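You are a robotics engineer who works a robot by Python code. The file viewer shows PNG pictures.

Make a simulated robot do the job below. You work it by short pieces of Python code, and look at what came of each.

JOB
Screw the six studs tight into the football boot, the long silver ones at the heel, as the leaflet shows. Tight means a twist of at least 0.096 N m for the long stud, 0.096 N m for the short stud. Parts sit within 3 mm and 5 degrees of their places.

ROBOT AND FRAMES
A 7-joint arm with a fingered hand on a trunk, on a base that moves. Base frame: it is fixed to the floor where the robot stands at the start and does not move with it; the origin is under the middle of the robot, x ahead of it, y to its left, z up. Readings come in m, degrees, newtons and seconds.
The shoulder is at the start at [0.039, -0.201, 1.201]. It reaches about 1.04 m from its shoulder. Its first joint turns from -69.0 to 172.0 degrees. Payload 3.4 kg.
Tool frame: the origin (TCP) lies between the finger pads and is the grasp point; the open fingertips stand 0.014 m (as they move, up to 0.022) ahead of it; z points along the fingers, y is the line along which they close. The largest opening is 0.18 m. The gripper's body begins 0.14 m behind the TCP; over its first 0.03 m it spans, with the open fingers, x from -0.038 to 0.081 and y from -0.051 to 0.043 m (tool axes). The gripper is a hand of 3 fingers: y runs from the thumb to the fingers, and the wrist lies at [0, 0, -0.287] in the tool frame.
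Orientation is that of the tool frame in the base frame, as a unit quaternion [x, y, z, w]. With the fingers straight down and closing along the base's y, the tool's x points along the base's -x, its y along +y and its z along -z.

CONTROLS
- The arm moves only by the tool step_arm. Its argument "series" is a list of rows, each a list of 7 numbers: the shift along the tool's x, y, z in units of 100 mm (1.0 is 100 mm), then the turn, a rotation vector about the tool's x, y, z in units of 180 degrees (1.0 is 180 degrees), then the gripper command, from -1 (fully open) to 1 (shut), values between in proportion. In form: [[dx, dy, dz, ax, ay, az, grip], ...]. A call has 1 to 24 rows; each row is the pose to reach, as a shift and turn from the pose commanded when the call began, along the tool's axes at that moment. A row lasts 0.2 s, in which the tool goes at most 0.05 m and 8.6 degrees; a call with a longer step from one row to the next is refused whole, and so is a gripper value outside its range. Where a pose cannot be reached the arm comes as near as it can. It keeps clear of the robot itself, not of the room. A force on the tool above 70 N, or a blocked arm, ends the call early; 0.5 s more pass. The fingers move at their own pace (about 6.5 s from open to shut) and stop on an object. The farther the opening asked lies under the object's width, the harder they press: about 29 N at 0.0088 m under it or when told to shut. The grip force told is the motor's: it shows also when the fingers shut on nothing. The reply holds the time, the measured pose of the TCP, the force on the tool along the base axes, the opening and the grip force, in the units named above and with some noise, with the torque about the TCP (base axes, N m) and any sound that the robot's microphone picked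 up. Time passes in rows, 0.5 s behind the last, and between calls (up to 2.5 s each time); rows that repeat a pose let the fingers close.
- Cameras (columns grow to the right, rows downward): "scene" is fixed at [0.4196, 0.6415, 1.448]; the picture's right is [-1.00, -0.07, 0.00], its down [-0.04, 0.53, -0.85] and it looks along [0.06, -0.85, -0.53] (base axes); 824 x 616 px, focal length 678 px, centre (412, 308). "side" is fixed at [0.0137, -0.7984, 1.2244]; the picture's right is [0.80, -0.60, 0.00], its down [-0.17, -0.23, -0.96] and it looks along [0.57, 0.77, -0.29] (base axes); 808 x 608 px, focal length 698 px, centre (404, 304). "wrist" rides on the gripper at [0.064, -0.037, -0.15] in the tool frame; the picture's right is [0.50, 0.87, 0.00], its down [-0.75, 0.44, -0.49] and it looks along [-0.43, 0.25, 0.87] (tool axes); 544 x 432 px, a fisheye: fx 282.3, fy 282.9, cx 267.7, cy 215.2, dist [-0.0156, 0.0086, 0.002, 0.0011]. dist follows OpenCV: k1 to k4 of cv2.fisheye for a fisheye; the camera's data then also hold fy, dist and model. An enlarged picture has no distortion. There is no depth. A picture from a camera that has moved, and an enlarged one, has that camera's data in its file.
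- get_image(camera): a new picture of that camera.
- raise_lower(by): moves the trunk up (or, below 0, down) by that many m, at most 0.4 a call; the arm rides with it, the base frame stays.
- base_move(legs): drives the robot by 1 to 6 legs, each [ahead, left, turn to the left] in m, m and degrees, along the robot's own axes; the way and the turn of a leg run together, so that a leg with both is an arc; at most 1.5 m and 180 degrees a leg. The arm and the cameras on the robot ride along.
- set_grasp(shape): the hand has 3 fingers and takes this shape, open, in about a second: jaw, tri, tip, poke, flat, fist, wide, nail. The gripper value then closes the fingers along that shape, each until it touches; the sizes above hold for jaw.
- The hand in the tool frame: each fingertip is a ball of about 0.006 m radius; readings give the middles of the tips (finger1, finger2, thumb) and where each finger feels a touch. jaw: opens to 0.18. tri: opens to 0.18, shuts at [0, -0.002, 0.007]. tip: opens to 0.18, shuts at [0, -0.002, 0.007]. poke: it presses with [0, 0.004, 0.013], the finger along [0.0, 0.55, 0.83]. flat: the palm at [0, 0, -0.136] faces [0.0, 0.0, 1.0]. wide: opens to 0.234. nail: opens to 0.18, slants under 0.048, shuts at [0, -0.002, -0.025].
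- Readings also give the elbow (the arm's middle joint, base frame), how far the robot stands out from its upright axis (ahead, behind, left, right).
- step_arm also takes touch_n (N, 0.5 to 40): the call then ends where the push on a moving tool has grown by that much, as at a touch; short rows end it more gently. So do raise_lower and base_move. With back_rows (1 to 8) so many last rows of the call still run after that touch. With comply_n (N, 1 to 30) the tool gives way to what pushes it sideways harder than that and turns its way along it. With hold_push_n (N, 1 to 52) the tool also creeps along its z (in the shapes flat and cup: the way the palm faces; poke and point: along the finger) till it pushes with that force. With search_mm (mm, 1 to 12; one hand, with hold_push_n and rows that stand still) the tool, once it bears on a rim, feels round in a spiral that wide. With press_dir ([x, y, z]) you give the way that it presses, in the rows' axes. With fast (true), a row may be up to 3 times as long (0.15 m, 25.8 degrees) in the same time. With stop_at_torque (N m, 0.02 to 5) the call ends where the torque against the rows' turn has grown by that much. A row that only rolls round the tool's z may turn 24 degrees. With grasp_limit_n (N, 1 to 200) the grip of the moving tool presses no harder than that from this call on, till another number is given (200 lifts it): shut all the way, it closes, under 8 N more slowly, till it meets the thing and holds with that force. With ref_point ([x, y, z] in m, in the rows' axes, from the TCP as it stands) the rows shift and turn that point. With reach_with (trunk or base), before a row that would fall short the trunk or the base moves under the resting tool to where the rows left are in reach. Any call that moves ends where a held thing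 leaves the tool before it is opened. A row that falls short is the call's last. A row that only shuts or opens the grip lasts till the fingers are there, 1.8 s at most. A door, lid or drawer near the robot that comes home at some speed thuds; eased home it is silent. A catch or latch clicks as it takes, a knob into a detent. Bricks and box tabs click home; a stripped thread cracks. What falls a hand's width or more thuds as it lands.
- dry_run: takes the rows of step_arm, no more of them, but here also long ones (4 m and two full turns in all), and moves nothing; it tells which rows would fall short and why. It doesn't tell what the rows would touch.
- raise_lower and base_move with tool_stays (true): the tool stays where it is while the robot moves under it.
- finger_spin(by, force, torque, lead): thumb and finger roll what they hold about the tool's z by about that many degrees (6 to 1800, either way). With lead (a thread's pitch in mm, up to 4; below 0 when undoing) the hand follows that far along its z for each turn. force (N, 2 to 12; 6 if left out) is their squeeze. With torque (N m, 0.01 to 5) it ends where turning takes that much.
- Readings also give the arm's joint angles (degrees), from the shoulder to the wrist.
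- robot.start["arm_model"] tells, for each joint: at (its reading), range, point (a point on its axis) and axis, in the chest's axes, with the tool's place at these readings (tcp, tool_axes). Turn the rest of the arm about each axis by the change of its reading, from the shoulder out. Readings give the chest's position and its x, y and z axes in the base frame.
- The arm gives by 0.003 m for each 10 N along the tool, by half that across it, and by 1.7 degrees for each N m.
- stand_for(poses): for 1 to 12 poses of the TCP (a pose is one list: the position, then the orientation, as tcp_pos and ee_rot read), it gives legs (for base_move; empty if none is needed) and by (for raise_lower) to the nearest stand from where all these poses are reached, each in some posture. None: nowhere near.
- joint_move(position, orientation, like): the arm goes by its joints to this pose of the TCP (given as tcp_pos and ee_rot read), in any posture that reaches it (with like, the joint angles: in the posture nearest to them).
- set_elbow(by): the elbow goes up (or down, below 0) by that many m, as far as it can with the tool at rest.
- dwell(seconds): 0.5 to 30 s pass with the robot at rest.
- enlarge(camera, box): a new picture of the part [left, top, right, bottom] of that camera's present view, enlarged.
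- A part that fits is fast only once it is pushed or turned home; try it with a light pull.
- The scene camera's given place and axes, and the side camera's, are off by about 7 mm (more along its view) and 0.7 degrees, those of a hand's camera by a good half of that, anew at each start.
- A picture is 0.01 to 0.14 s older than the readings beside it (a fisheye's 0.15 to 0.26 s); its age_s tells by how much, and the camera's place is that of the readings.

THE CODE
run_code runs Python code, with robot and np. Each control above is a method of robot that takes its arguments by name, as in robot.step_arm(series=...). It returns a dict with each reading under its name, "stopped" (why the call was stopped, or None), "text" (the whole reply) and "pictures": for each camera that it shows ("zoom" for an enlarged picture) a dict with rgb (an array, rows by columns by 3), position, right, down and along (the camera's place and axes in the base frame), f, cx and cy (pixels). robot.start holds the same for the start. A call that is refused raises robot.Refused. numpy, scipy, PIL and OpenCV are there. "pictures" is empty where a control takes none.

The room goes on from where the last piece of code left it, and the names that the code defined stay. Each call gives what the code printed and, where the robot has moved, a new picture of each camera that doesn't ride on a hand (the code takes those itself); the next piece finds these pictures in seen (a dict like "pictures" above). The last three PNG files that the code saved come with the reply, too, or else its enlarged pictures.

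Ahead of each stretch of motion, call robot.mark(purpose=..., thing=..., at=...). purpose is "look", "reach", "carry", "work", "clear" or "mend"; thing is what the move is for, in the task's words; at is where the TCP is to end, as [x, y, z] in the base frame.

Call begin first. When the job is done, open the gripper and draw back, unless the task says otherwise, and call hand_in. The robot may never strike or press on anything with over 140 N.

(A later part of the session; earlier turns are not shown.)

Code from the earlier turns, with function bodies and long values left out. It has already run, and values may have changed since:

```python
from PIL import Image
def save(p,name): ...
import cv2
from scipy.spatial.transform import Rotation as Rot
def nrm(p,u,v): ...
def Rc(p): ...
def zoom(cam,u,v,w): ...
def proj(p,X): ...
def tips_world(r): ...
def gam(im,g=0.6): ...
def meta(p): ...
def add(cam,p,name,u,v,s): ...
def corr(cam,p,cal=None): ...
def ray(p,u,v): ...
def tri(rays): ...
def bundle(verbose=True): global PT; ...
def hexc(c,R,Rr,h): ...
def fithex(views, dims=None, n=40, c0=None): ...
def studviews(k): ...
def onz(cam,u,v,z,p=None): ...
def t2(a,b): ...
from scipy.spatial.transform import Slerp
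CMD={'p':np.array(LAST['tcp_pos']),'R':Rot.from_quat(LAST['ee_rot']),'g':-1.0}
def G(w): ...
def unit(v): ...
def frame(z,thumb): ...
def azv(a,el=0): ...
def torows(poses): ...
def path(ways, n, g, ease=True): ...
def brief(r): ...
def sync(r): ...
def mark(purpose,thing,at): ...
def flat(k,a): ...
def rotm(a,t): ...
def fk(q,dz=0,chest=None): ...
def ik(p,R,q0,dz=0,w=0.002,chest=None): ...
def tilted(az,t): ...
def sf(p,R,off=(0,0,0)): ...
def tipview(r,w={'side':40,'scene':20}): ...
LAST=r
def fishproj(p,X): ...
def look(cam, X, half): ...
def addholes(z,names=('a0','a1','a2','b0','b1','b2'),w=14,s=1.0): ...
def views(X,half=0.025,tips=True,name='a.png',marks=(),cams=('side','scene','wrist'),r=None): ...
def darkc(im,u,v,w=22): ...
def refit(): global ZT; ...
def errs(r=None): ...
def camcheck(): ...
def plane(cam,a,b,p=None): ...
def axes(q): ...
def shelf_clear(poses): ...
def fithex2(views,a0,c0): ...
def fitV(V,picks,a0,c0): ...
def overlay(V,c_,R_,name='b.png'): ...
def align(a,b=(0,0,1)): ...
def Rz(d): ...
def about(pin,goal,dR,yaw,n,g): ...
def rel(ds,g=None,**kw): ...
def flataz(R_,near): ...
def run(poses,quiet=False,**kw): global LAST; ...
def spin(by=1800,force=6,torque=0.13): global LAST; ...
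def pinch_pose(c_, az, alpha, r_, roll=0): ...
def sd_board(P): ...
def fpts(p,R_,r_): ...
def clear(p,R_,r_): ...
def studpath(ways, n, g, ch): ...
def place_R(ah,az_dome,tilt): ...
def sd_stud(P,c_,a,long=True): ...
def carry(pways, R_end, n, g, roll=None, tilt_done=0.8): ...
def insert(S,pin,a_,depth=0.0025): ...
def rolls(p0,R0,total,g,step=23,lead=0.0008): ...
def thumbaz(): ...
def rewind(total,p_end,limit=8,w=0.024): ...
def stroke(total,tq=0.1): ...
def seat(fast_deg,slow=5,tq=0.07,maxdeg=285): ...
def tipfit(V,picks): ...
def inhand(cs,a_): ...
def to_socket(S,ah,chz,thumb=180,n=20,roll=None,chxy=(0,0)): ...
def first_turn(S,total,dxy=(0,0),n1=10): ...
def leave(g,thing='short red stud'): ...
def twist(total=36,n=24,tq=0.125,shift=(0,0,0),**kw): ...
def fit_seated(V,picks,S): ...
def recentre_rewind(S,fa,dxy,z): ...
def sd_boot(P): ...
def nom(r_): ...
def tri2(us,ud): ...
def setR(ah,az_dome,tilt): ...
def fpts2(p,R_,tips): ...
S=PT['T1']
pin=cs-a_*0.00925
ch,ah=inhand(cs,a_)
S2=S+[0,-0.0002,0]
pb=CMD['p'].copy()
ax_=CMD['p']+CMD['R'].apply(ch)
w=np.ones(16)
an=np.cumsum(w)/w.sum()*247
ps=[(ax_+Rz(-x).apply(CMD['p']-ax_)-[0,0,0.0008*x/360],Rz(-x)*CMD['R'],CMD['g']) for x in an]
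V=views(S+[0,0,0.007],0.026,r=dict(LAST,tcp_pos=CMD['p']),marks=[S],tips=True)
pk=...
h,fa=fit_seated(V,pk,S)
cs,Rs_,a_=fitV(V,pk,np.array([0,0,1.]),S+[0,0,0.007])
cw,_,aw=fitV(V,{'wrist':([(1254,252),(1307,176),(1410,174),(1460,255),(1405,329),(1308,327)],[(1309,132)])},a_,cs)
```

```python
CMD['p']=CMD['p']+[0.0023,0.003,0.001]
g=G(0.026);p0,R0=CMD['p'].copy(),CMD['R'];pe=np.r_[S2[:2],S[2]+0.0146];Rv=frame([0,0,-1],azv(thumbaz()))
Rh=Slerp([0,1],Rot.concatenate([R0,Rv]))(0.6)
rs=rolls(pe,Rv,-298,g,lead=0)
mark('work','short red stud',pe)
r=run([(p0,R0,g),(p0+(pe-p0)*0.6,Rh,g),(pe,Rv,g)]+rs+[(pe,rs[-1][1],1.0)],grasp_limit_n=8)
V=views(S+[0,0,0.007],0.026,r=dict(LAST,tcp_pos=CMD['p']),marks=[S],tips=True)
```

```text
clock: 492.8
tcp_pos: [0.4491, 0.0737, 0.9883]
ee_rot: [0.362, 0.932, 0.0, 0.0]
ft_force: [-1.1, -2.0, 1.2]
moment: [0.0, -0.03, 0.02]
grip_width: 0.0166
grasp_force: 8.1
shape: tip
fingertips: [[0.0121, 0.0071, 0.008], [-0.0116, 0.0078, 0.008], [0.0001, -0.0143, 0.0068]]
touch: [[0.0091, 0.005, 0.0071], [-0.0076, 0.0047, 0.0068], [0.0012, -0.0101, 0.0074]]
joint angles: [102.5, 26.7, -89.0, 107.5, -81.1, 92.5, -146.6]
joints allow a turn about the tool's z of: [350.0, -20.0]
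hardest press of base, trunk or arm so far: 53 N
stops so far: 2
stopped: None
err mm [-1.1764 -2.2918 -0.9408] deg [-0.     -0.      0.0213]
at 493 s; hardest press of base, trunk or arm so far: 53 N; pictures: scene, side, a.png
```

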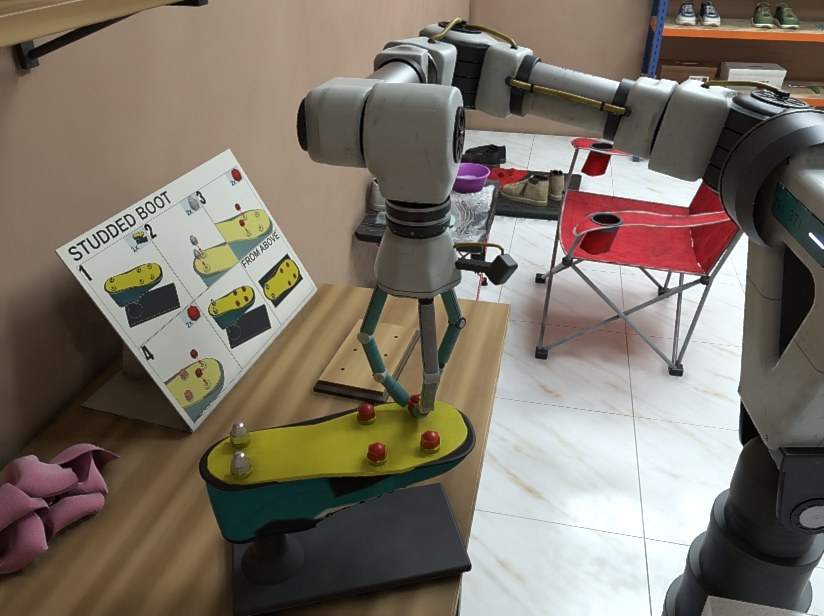

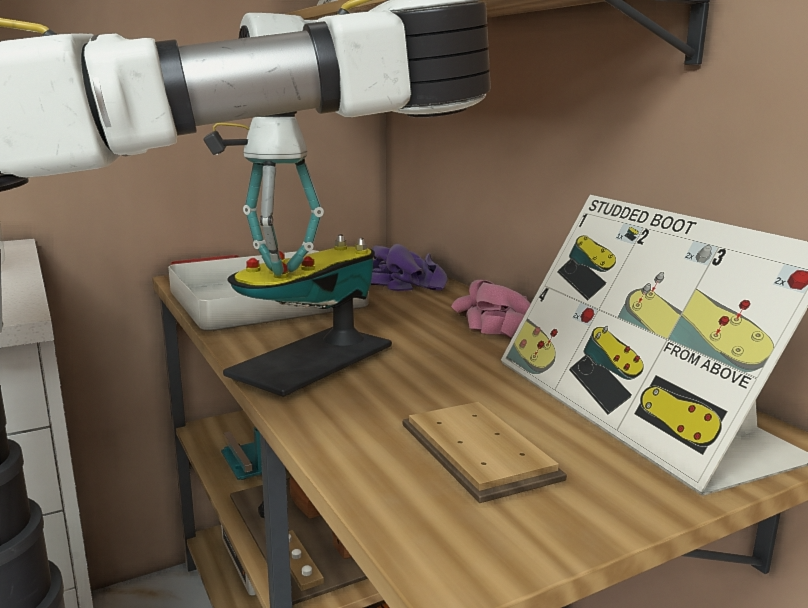

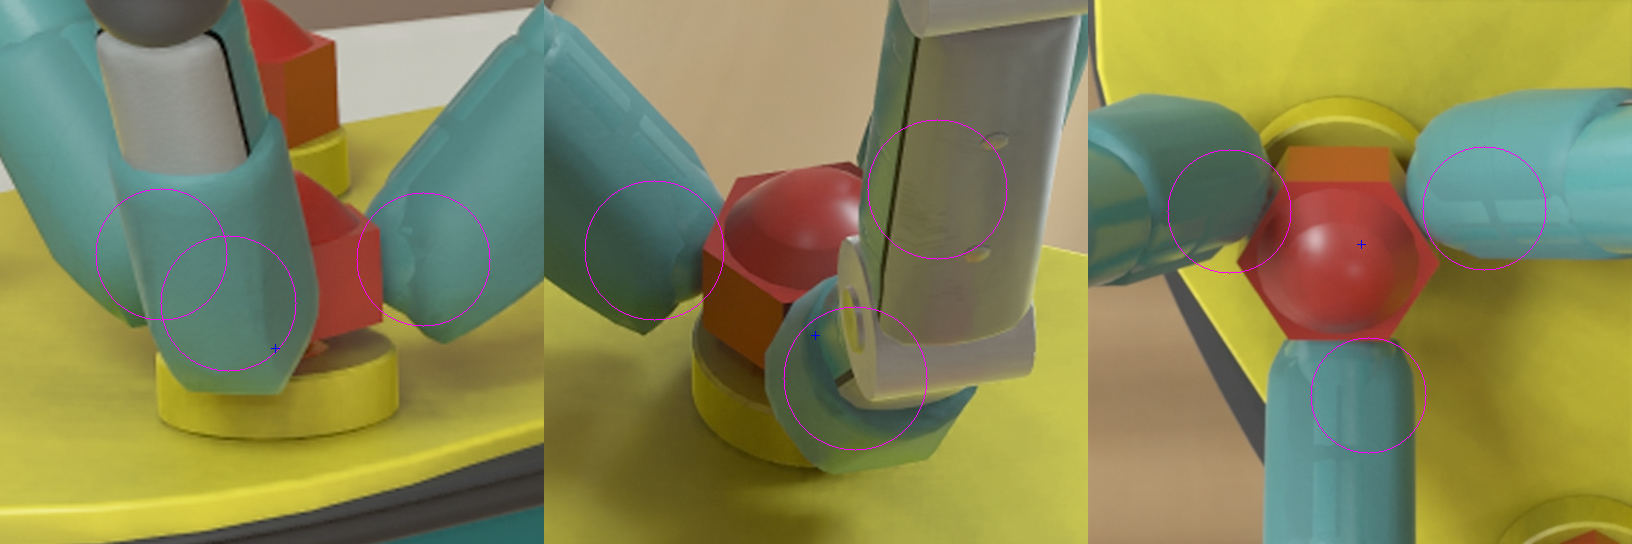

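```python
mark('work','short red stud',CMD['p']-[0,0,0.0016])
for k in range(3):
    if k==0:
        p0=CMD['p']+[-0.0003,-0.0005,0]
        r=run(rolls(p0,CMD['R'],300,1.0),stop_at_torque=0.1,quiet=True);print(r['ft_force'],r['moment'],r['joint angles'],r['elbow'],r['stopped'])
    else: r=stroke(315)
    if r['stopped']: break
    r=rewind(315,CMD['p']+[0,0,0.00018],limit=13 if k==2 else 8)
    if r['stopped']: break
V=views(S+[0,0,0.007],0.026,r=dict(LAST,tcp_pos=CMD['p']),marks=[S],tips=False)
```

```text
err mm [-2.1764 -2.8918 -2.6742] deg [0.     0.     0.1937]
[0.6, -0.1, 0.0] [-0.03, 0.0, 0.0] [123.0, 24.0, -113.4, 108.4, -67.3, 72.9, 147.6] [0.394, -0.2629, 1.3679] None
err mm [-2.1764 -3.1918 -2.7542] deg [ 0.0841 -0.1386  0.0419]
501.6 grip 8.3 [[0.0084, 0.005, 0.0073], [-0.0084, 0.0046, 0.0076], [-0.0006, -0.0085, 0.0072]] [0.5, -0.9, -0.2] [101.9, 26.7, -88.4, 107.6, -81.7, 93.0, -161.3] [0.4218, -0.28, 1.2534] None
err mm [-1.3764 -2.9918 -2.1542] deg [-0.1307  0.0958  0.3069]
505.3 stroke 7.8 [1.1, 1.1, 0.0] [-0.01, -0.02, 0.0] [122.7, 24.0, -113.3, 108.3, -67.4, 73.1, 147.5] [0.3937, -0.2633, 1.3689] None []
err mm [-1.4764 -3.0918 -2.2342] deg [-0.     -0.      0.2917]
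510.5 grip 8.0 [[0.0094, 0.0048, 0.0077], [-0.0081, 0.0056, 0.0058], [0.0005, -0.0093, 0.0067]] [-0.7, 0.0, 0.0] [102.2, 26.8, -88.7, 107.6, -81.5, 92.7, -161.7] [0.4218, -0.2799, 1.2525] None
err mm [-1.5764 -3.4918 -2.0342] deg [-0.1133 -0.0175 -0.0328]
514.4 stroke 7.7 [3.0, 1.3, -0.3] [0.0, -0.03, 0.01] [122.3, 24.3, -112.6, 108.5, -67.9, 73.5, 148.2] [0.3929, -0.2673, 1.3652] None []
err mm [-2.0764 -1.9918 -1.3142] deg [-0.0272 -0.1114  0.0419]
519.6 grip 9.0 [[0.0093, 0.0049, 0.0074], [-0.0083, 0.0046, 0.0065], [-0.0001, -0.0089, 0.0069]] [0.9, -0.5, 1.0] [101.7, 26.7, -88.3, 107.7, -81.8, 93.1, -161.2] [0.4226, -0.2793, 1.2531] None
at 520 s; hardest press of base, trunk or arm so far: 53 N; pictures: scene, side, a.png
```

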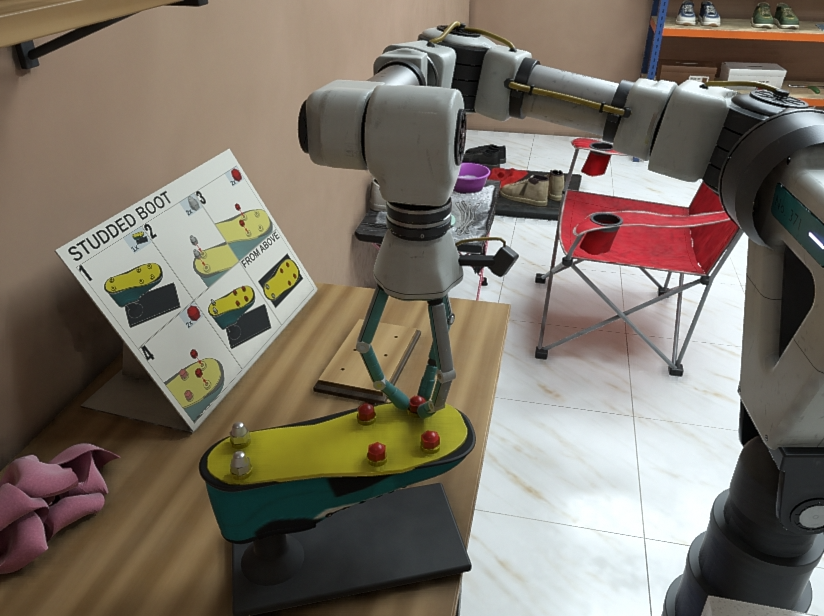

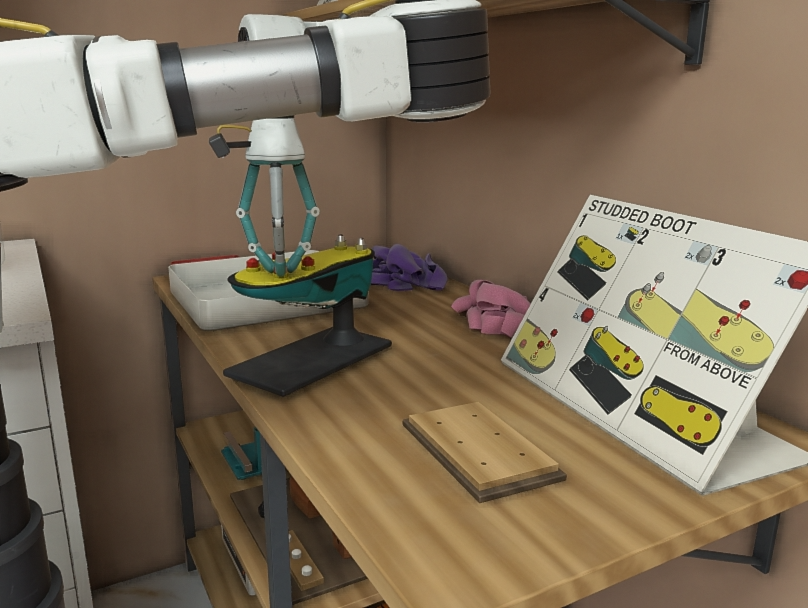

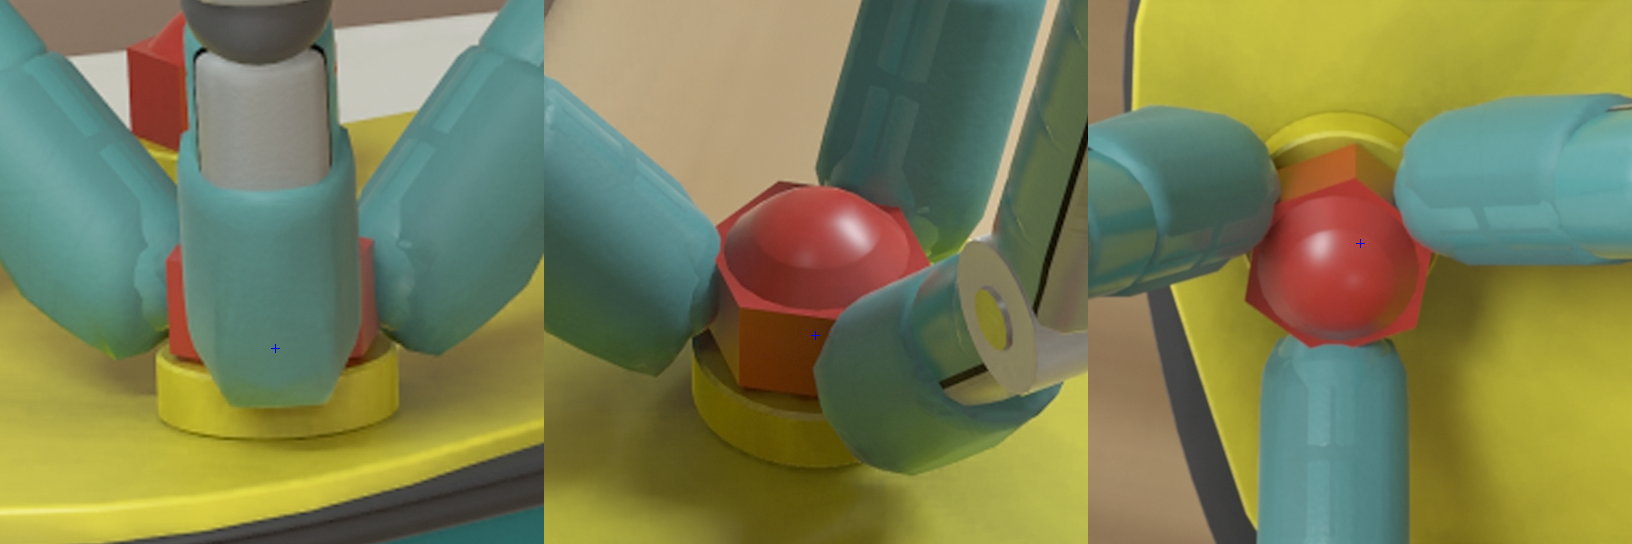

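```python
h,fa=fit_seated(V,{'side':([(167,261),(372,239)],[(169,355),(375,334)]),'scene':([(779,181),(898,207),(739,306)],[(740,387)])},S)
left=(h-4.25)/0.8*360;print(left,(6.912-4.25)/0.8*360-930)
```

```text
height 4.627939134713669 flats 21.24645737904855 rms 3.393740834109147
170.0726106211511 267.89999999999986
at 520 s; hardest press of base, trunk or arm so far: 53 N; pictures: none, as the robot has not moved
```

```python
fast=185;n=9;an=np.cumsum([fast/n]*n+[6]*(24-n))
p0,R0=CMD['p']+[0.0002,0,0],CMD['R'];t0=thumbaz();pe=p0-[0,0,0.0005]
r=run([(p0+(pe-p0)*min(x/220,1),R0*Rz(x),1.0) for x in an],stop_at_torque=0.115,grasp_limit_n=13)
CMD['p']=pe;print('turned',(t0-thumbaz())%360);print([l for l in r['text'].split('\n') if 'sound' in l or 'heard' in l or 'leant' in l])
V=views(S+[0,0,0.007],0.026,r=dict(LAST,tcp_pos=CMD['p']),marks=[S],tips=False)
```

```text
clock: 525.1
tcp_pos: [0.449, 0.073, 0.9859]
ee_rot: [-0.483, 0.876, 0.001, 0.001]
ft_force: [-0.3, -0.3, 1.2]
moment: [0.03, 0.02, 0.06]
grip_width: 0.0165
grasp_force: 12.8
shape: tip
fingertips: [[0.0123, 0.0052, 0.006], [-0.011, 0.0081, 0.0069], [-0.0002, -0.0125, 0.0073]]
touch: [[0.0087, 0.004, 0.0055], [-0.0078, 0.006, 0.0071], [0.0, -0.0092, 0.0075]]
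joint angles: [118.0, 25.5, -107.6, 108.1, -71.0, 77.5, 109.3]
joints allow a turn about the tool's z of: [90.0, -280.0]
hardest press of base, trunk or arm so far: 53 N
stops so far: 2
stopped: None
err mm [-1.1764 -2.4918 -1.3142] deg [ 0.1555 -0.0453  0.2169]
turned 275.0
[]
at 525 s; hardest press of base, trunk or arm so far: 53 N; pictures: scene, side, a.png
```

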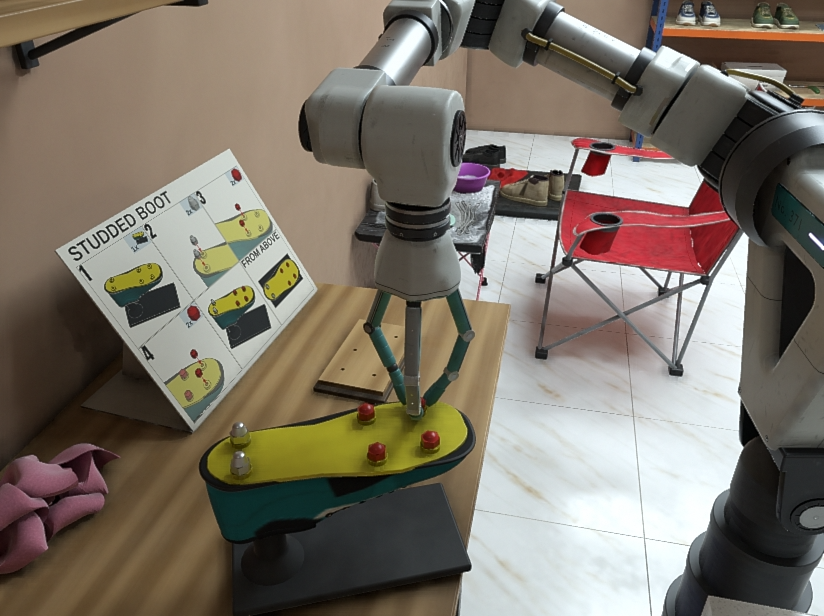

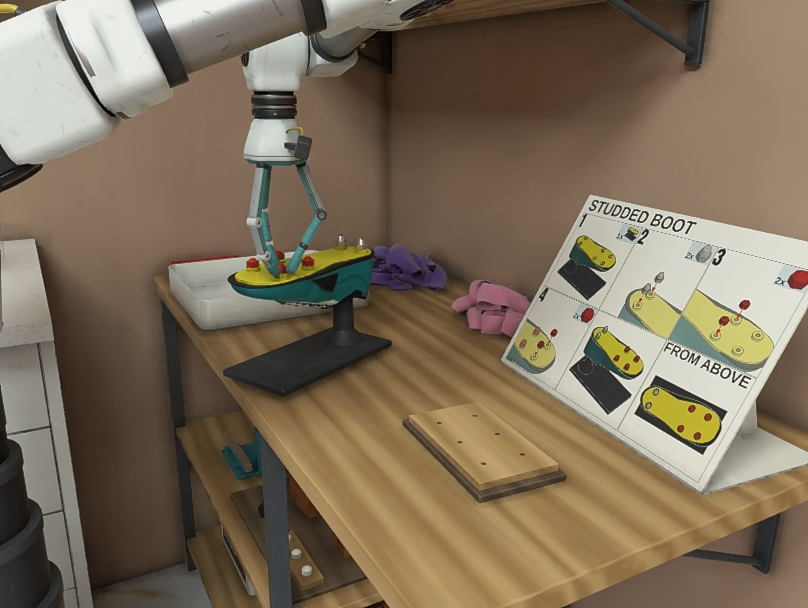

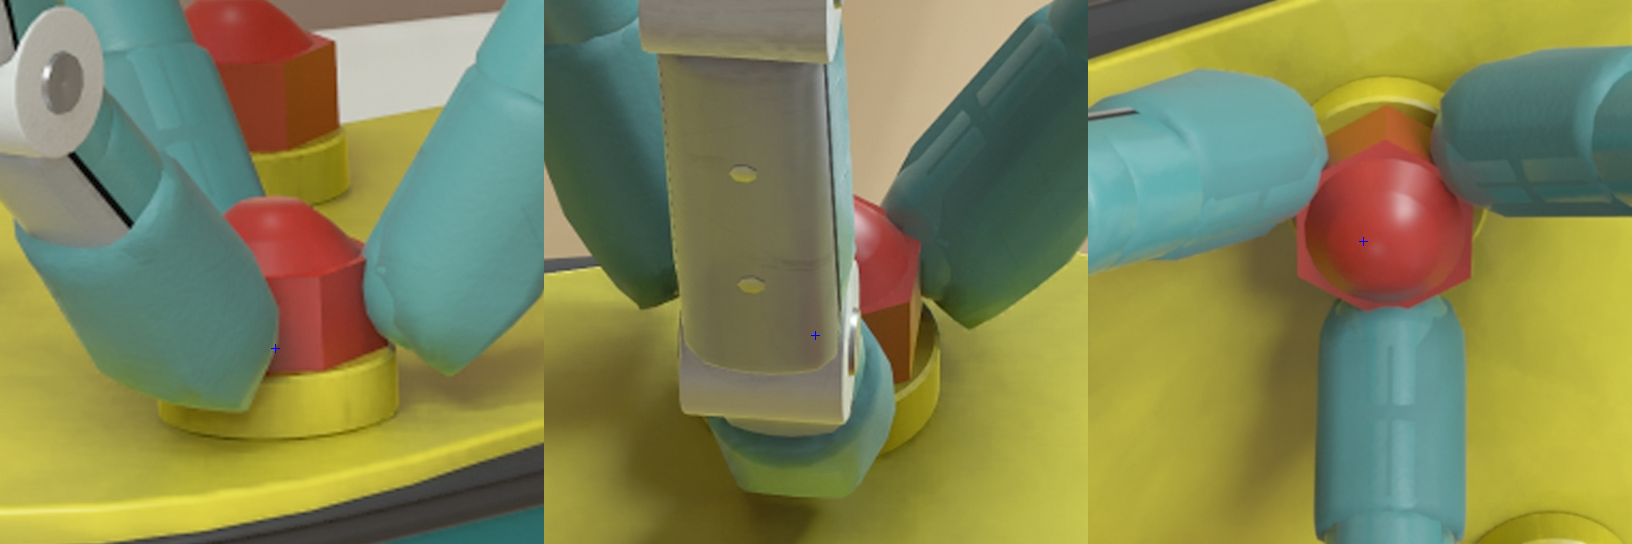

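```python
r=twist(20,10,tq=0.09)
print([l for l in r['text'].split('\n') if 'sound' in l or 'heard' in l or 'leant' in l])
V=views(S+[0,0,0.007],0.026,r=dict(LAST,tcp_pos=CMD['p']),marks=[S],tips=False)
print([robot.get_image(camera='wrist').get('moment') for _ in range(4)])
```

```text
clock: 528.2
tcp_pos: [0.4485, 0.0726, 0.9859]
ee_rot: [-0.363, 0.932, 0.001, 0.0]
ft_force: [-1.3, 1.0, -0.9]
moment: [0.03, 0.04, 0.16]
grip_width: 0.0158
grasp_force: 13.0
shape: tip
fingertips: [[0.012, 0.0062, 0.0063], [-0.0118, 0.007, 0.0067], [-0.0002, -0.0125, 0.0073]]
touch: [[0.0078, 0.0057, 0.0061], [-0.0091, 0.0049, 0.006], [-0.0006, -0.009, 0.0071]]
joint angles: [119.1, 25.2, -108.9, 108.2, -70.2, 76.4, 124.2]
joints allow a turn about the tool's z of: [70.0, -300.0]
hardest press of base, trunk or arm so far: 53 N
stops so far: 2
stopped in row 9: the torque grew by the amount asked; the commanded pose is now the measured one
stopped: stopped in row 9: the torque grew by the amount asked; the commanded pose is now the measured one
err mm [-1.6764 -2.8918 -1.3142] deg [0.1085 0.0369 5.0352]
SYNCED stopped in row 9: the torque grew by the amount asked; the commanded pose is now the measured one
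turned [-0.0353  0.0933 15.1818]
[]
[None, None, None, None]
at 528 s; hardest press of base, trunk or arm so far: 53 N; pictures: scene, side, a.png
```

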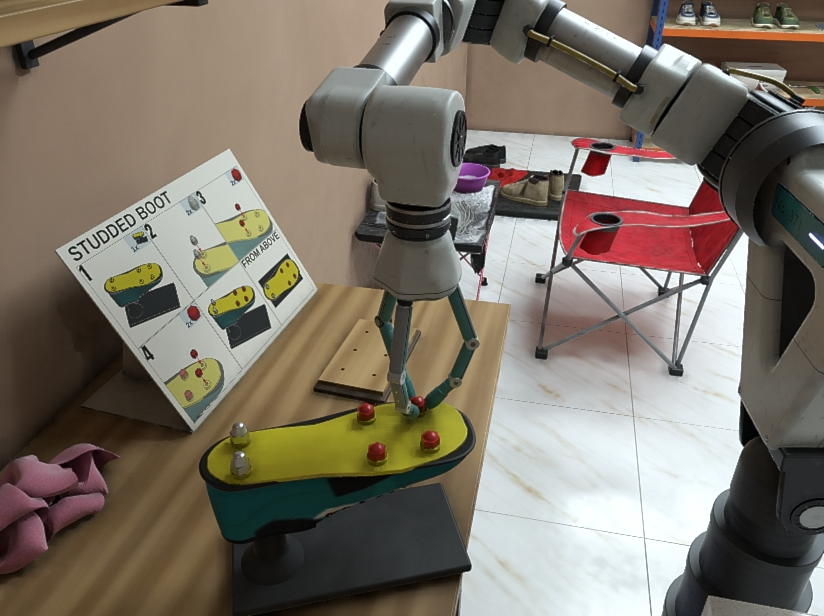

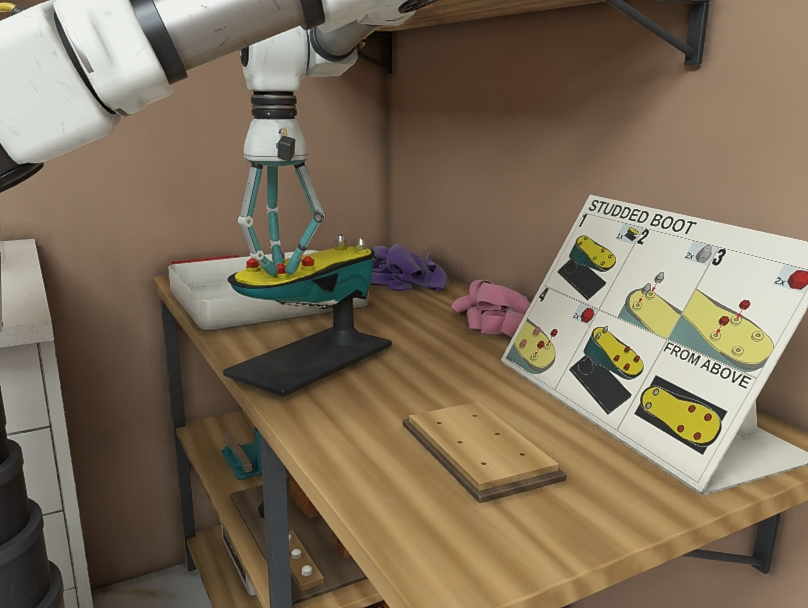

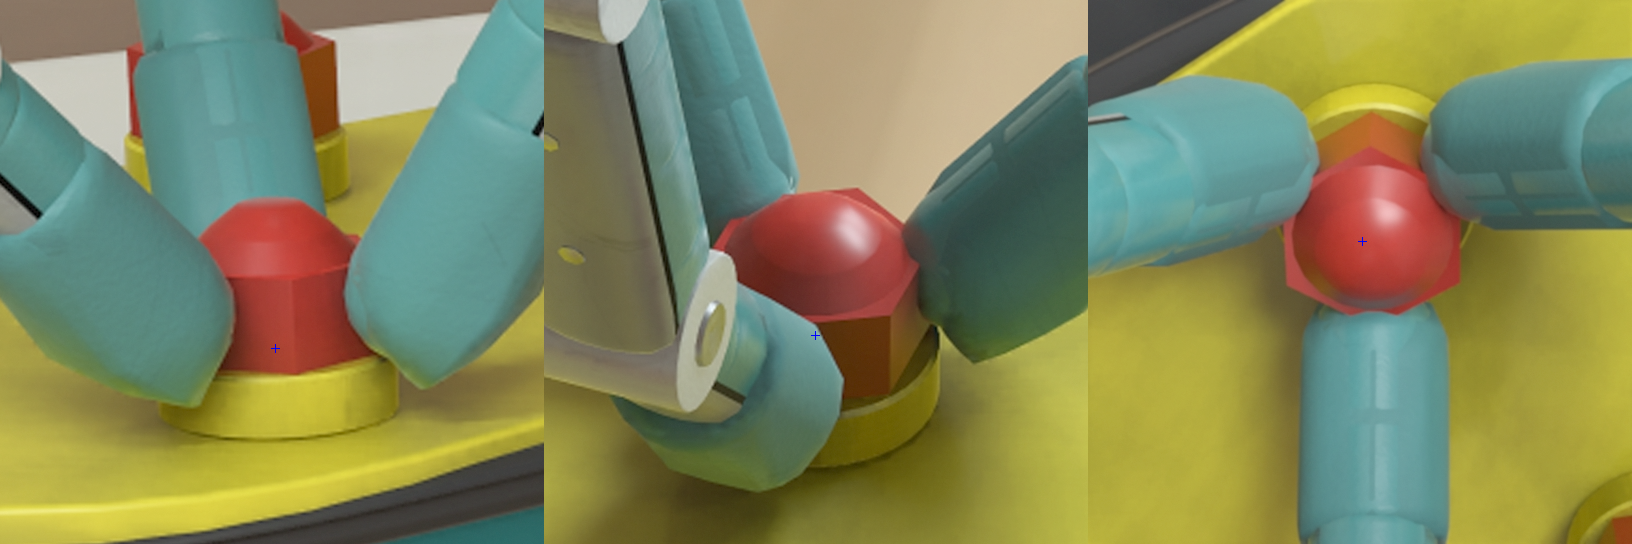

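```python
p0,R0=CMD['p'].copy(),CMD['R'];g=G(0.03)
pe=p0+[-0.03,-0.13,0.075]
ps=[(p0,R0,g)]+path([(p0+[0,-0.001,0.03],R0),(pe,R0)],9,g)
ps=[(p,R_,g if i<5 else G(0.06)) for i,(p,R_,_) in enumerate(ps)]
d_=robot.dry_run(series=torows(ps))['text'];print(d_,shelf_clear(ps).min(),[np.round((p-p0)*1000) for p,_,_ in ps]);assert d_.startswith('every') and shelf_clear(ps).min()>8
mark('clear','short red stud',pe)
r=run(ps)
ims=[]
for cam in ('side','scene'):
    row=[]
    for k in ('H1','H2','M1','M2','T1','T2'):
        Vk=views(PT[k]+[0,0,0.006],0.022,tips=False,cams=(cam,),marks=[PT[k]],name='t.png');row.append(cv2.resize(np.array(Image.open('t.png')),(300,300),interpolation=cv2.INTER_AREA))
    ims.append(np.hstack(row))
Image.fromarray(np.vstack(ims)).save('t.png')
z=robot.enlarge(camera='side',box=[490,180,808,500])['pictures']['zoom'];Image.fromarray(z['rgb']).save('leaf.png')
```

```text
every row is in reach
fingertips at the last pose, as now bent (base frame): [[0.405, -0.061, 1.054], [0.422, -0.044, 1.053], [0.427, -0.067, 1.053]] 149.0 [array([0., 0., 0.]), array([ 0., -0.,  9.]), array([ 0., -0., 22.]), array([-0., -2., 34.]), array([ -2., -11.,  46.]), array([ -7., -30.,  57.]), array([-13., -57.,  65.]), array([-20., -86.,  71.]), array([ -26., -112.,   74.]), array([ -30., -130.,   75.])]
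clock: 531.6
tcp_pos: [0.4174, -0.058, 1.061]
ee_rot: [-0.361, 0.932, 0.0, 0.0]
ft_force: [0.4, 0.6, 0.5]
moment: [-0.01, -0.01, 0.02]
grip_width: 0.0603
grasp_force: 0.3
shape: tip
fingertips: [[0.0309, 0.0188, 0.0073], [-0.0317, 0.0179, 0.0073], [0.0, -0.0361, 0.0068]]
joint angles: [127.4, 46.9, -106.4, 118.3, -66.1, 87.4, 115.1]
joints allow a turn about the tool's z of: [60.0, -290.0]
hardest press of base, trunk or arm so far: 53 N
stops so far: 2
stopped: None
err mm [-2.7764 -3.4918 -1.2142] deg [-0.1068 -0.0414 -0.2137]
at 532 s; hardest press of base, trunk or arm so far: 53 N; pictures: scene, side, t.png, leaf.png
```

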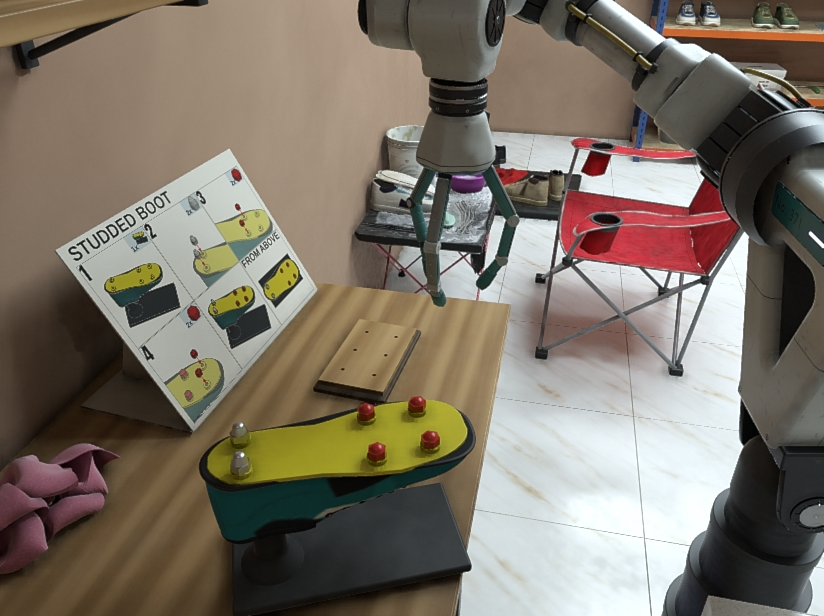

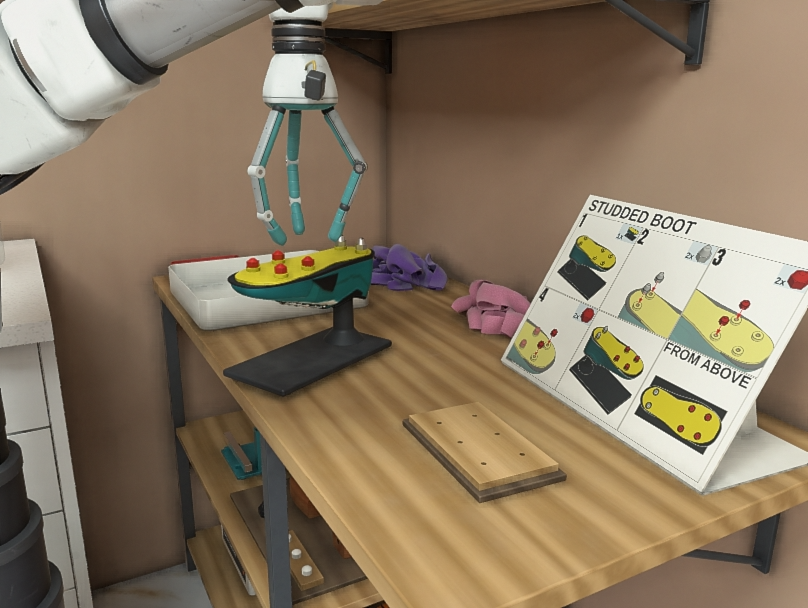

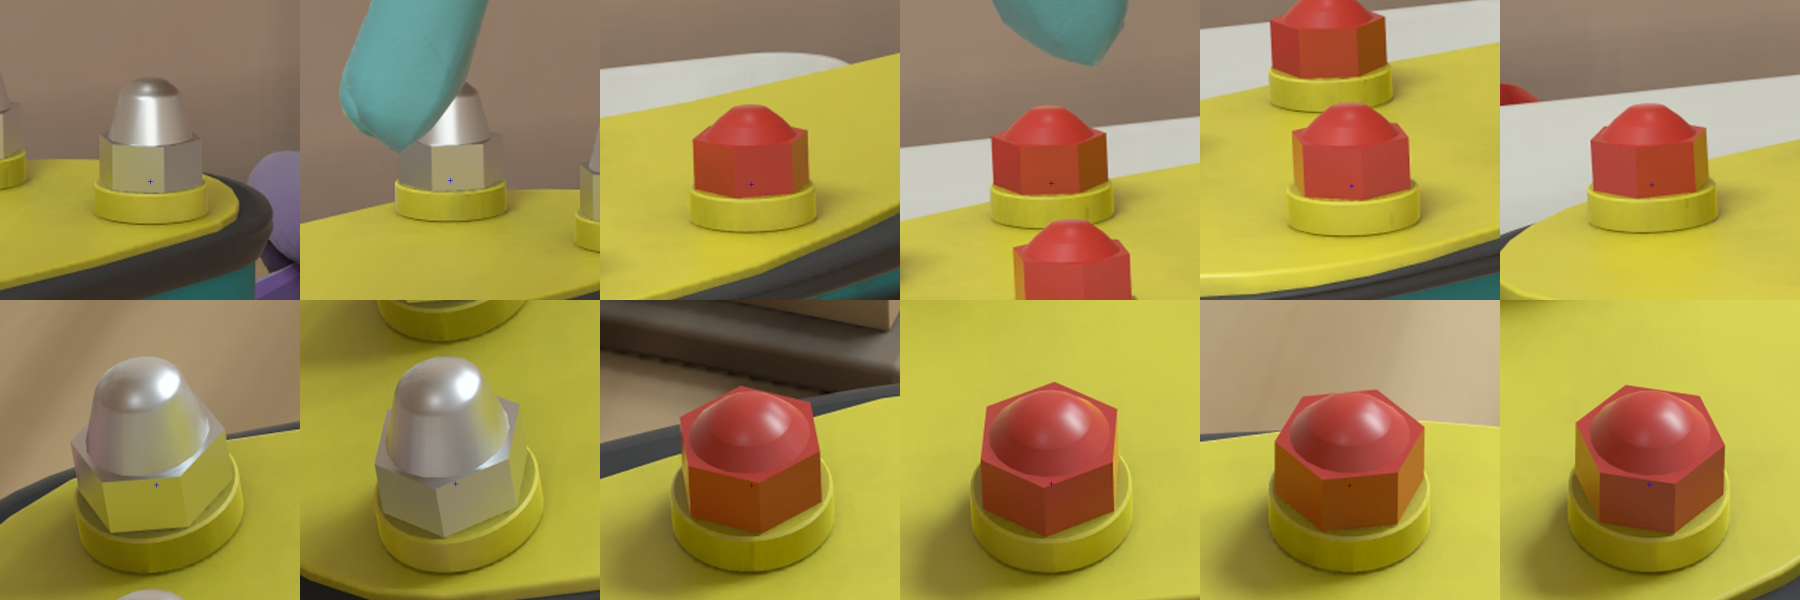

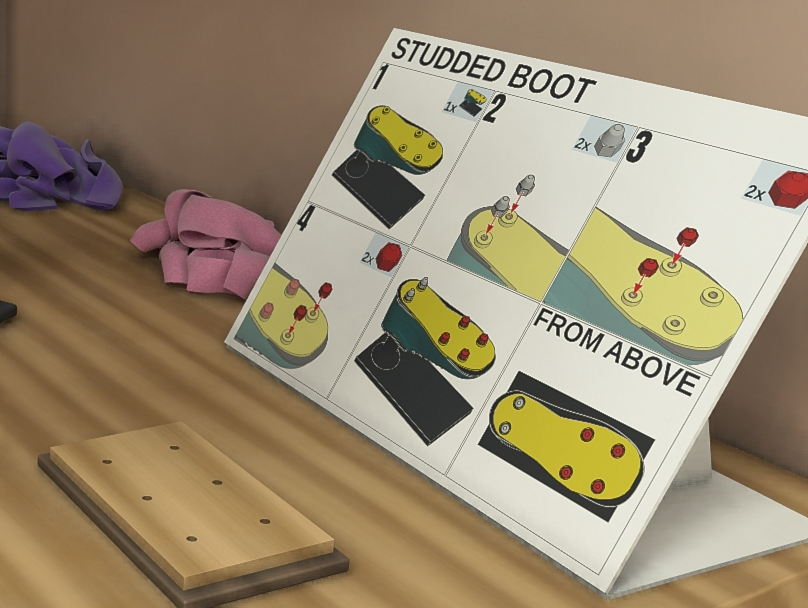

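Request:
hand_in()

```text
Handed in.
```

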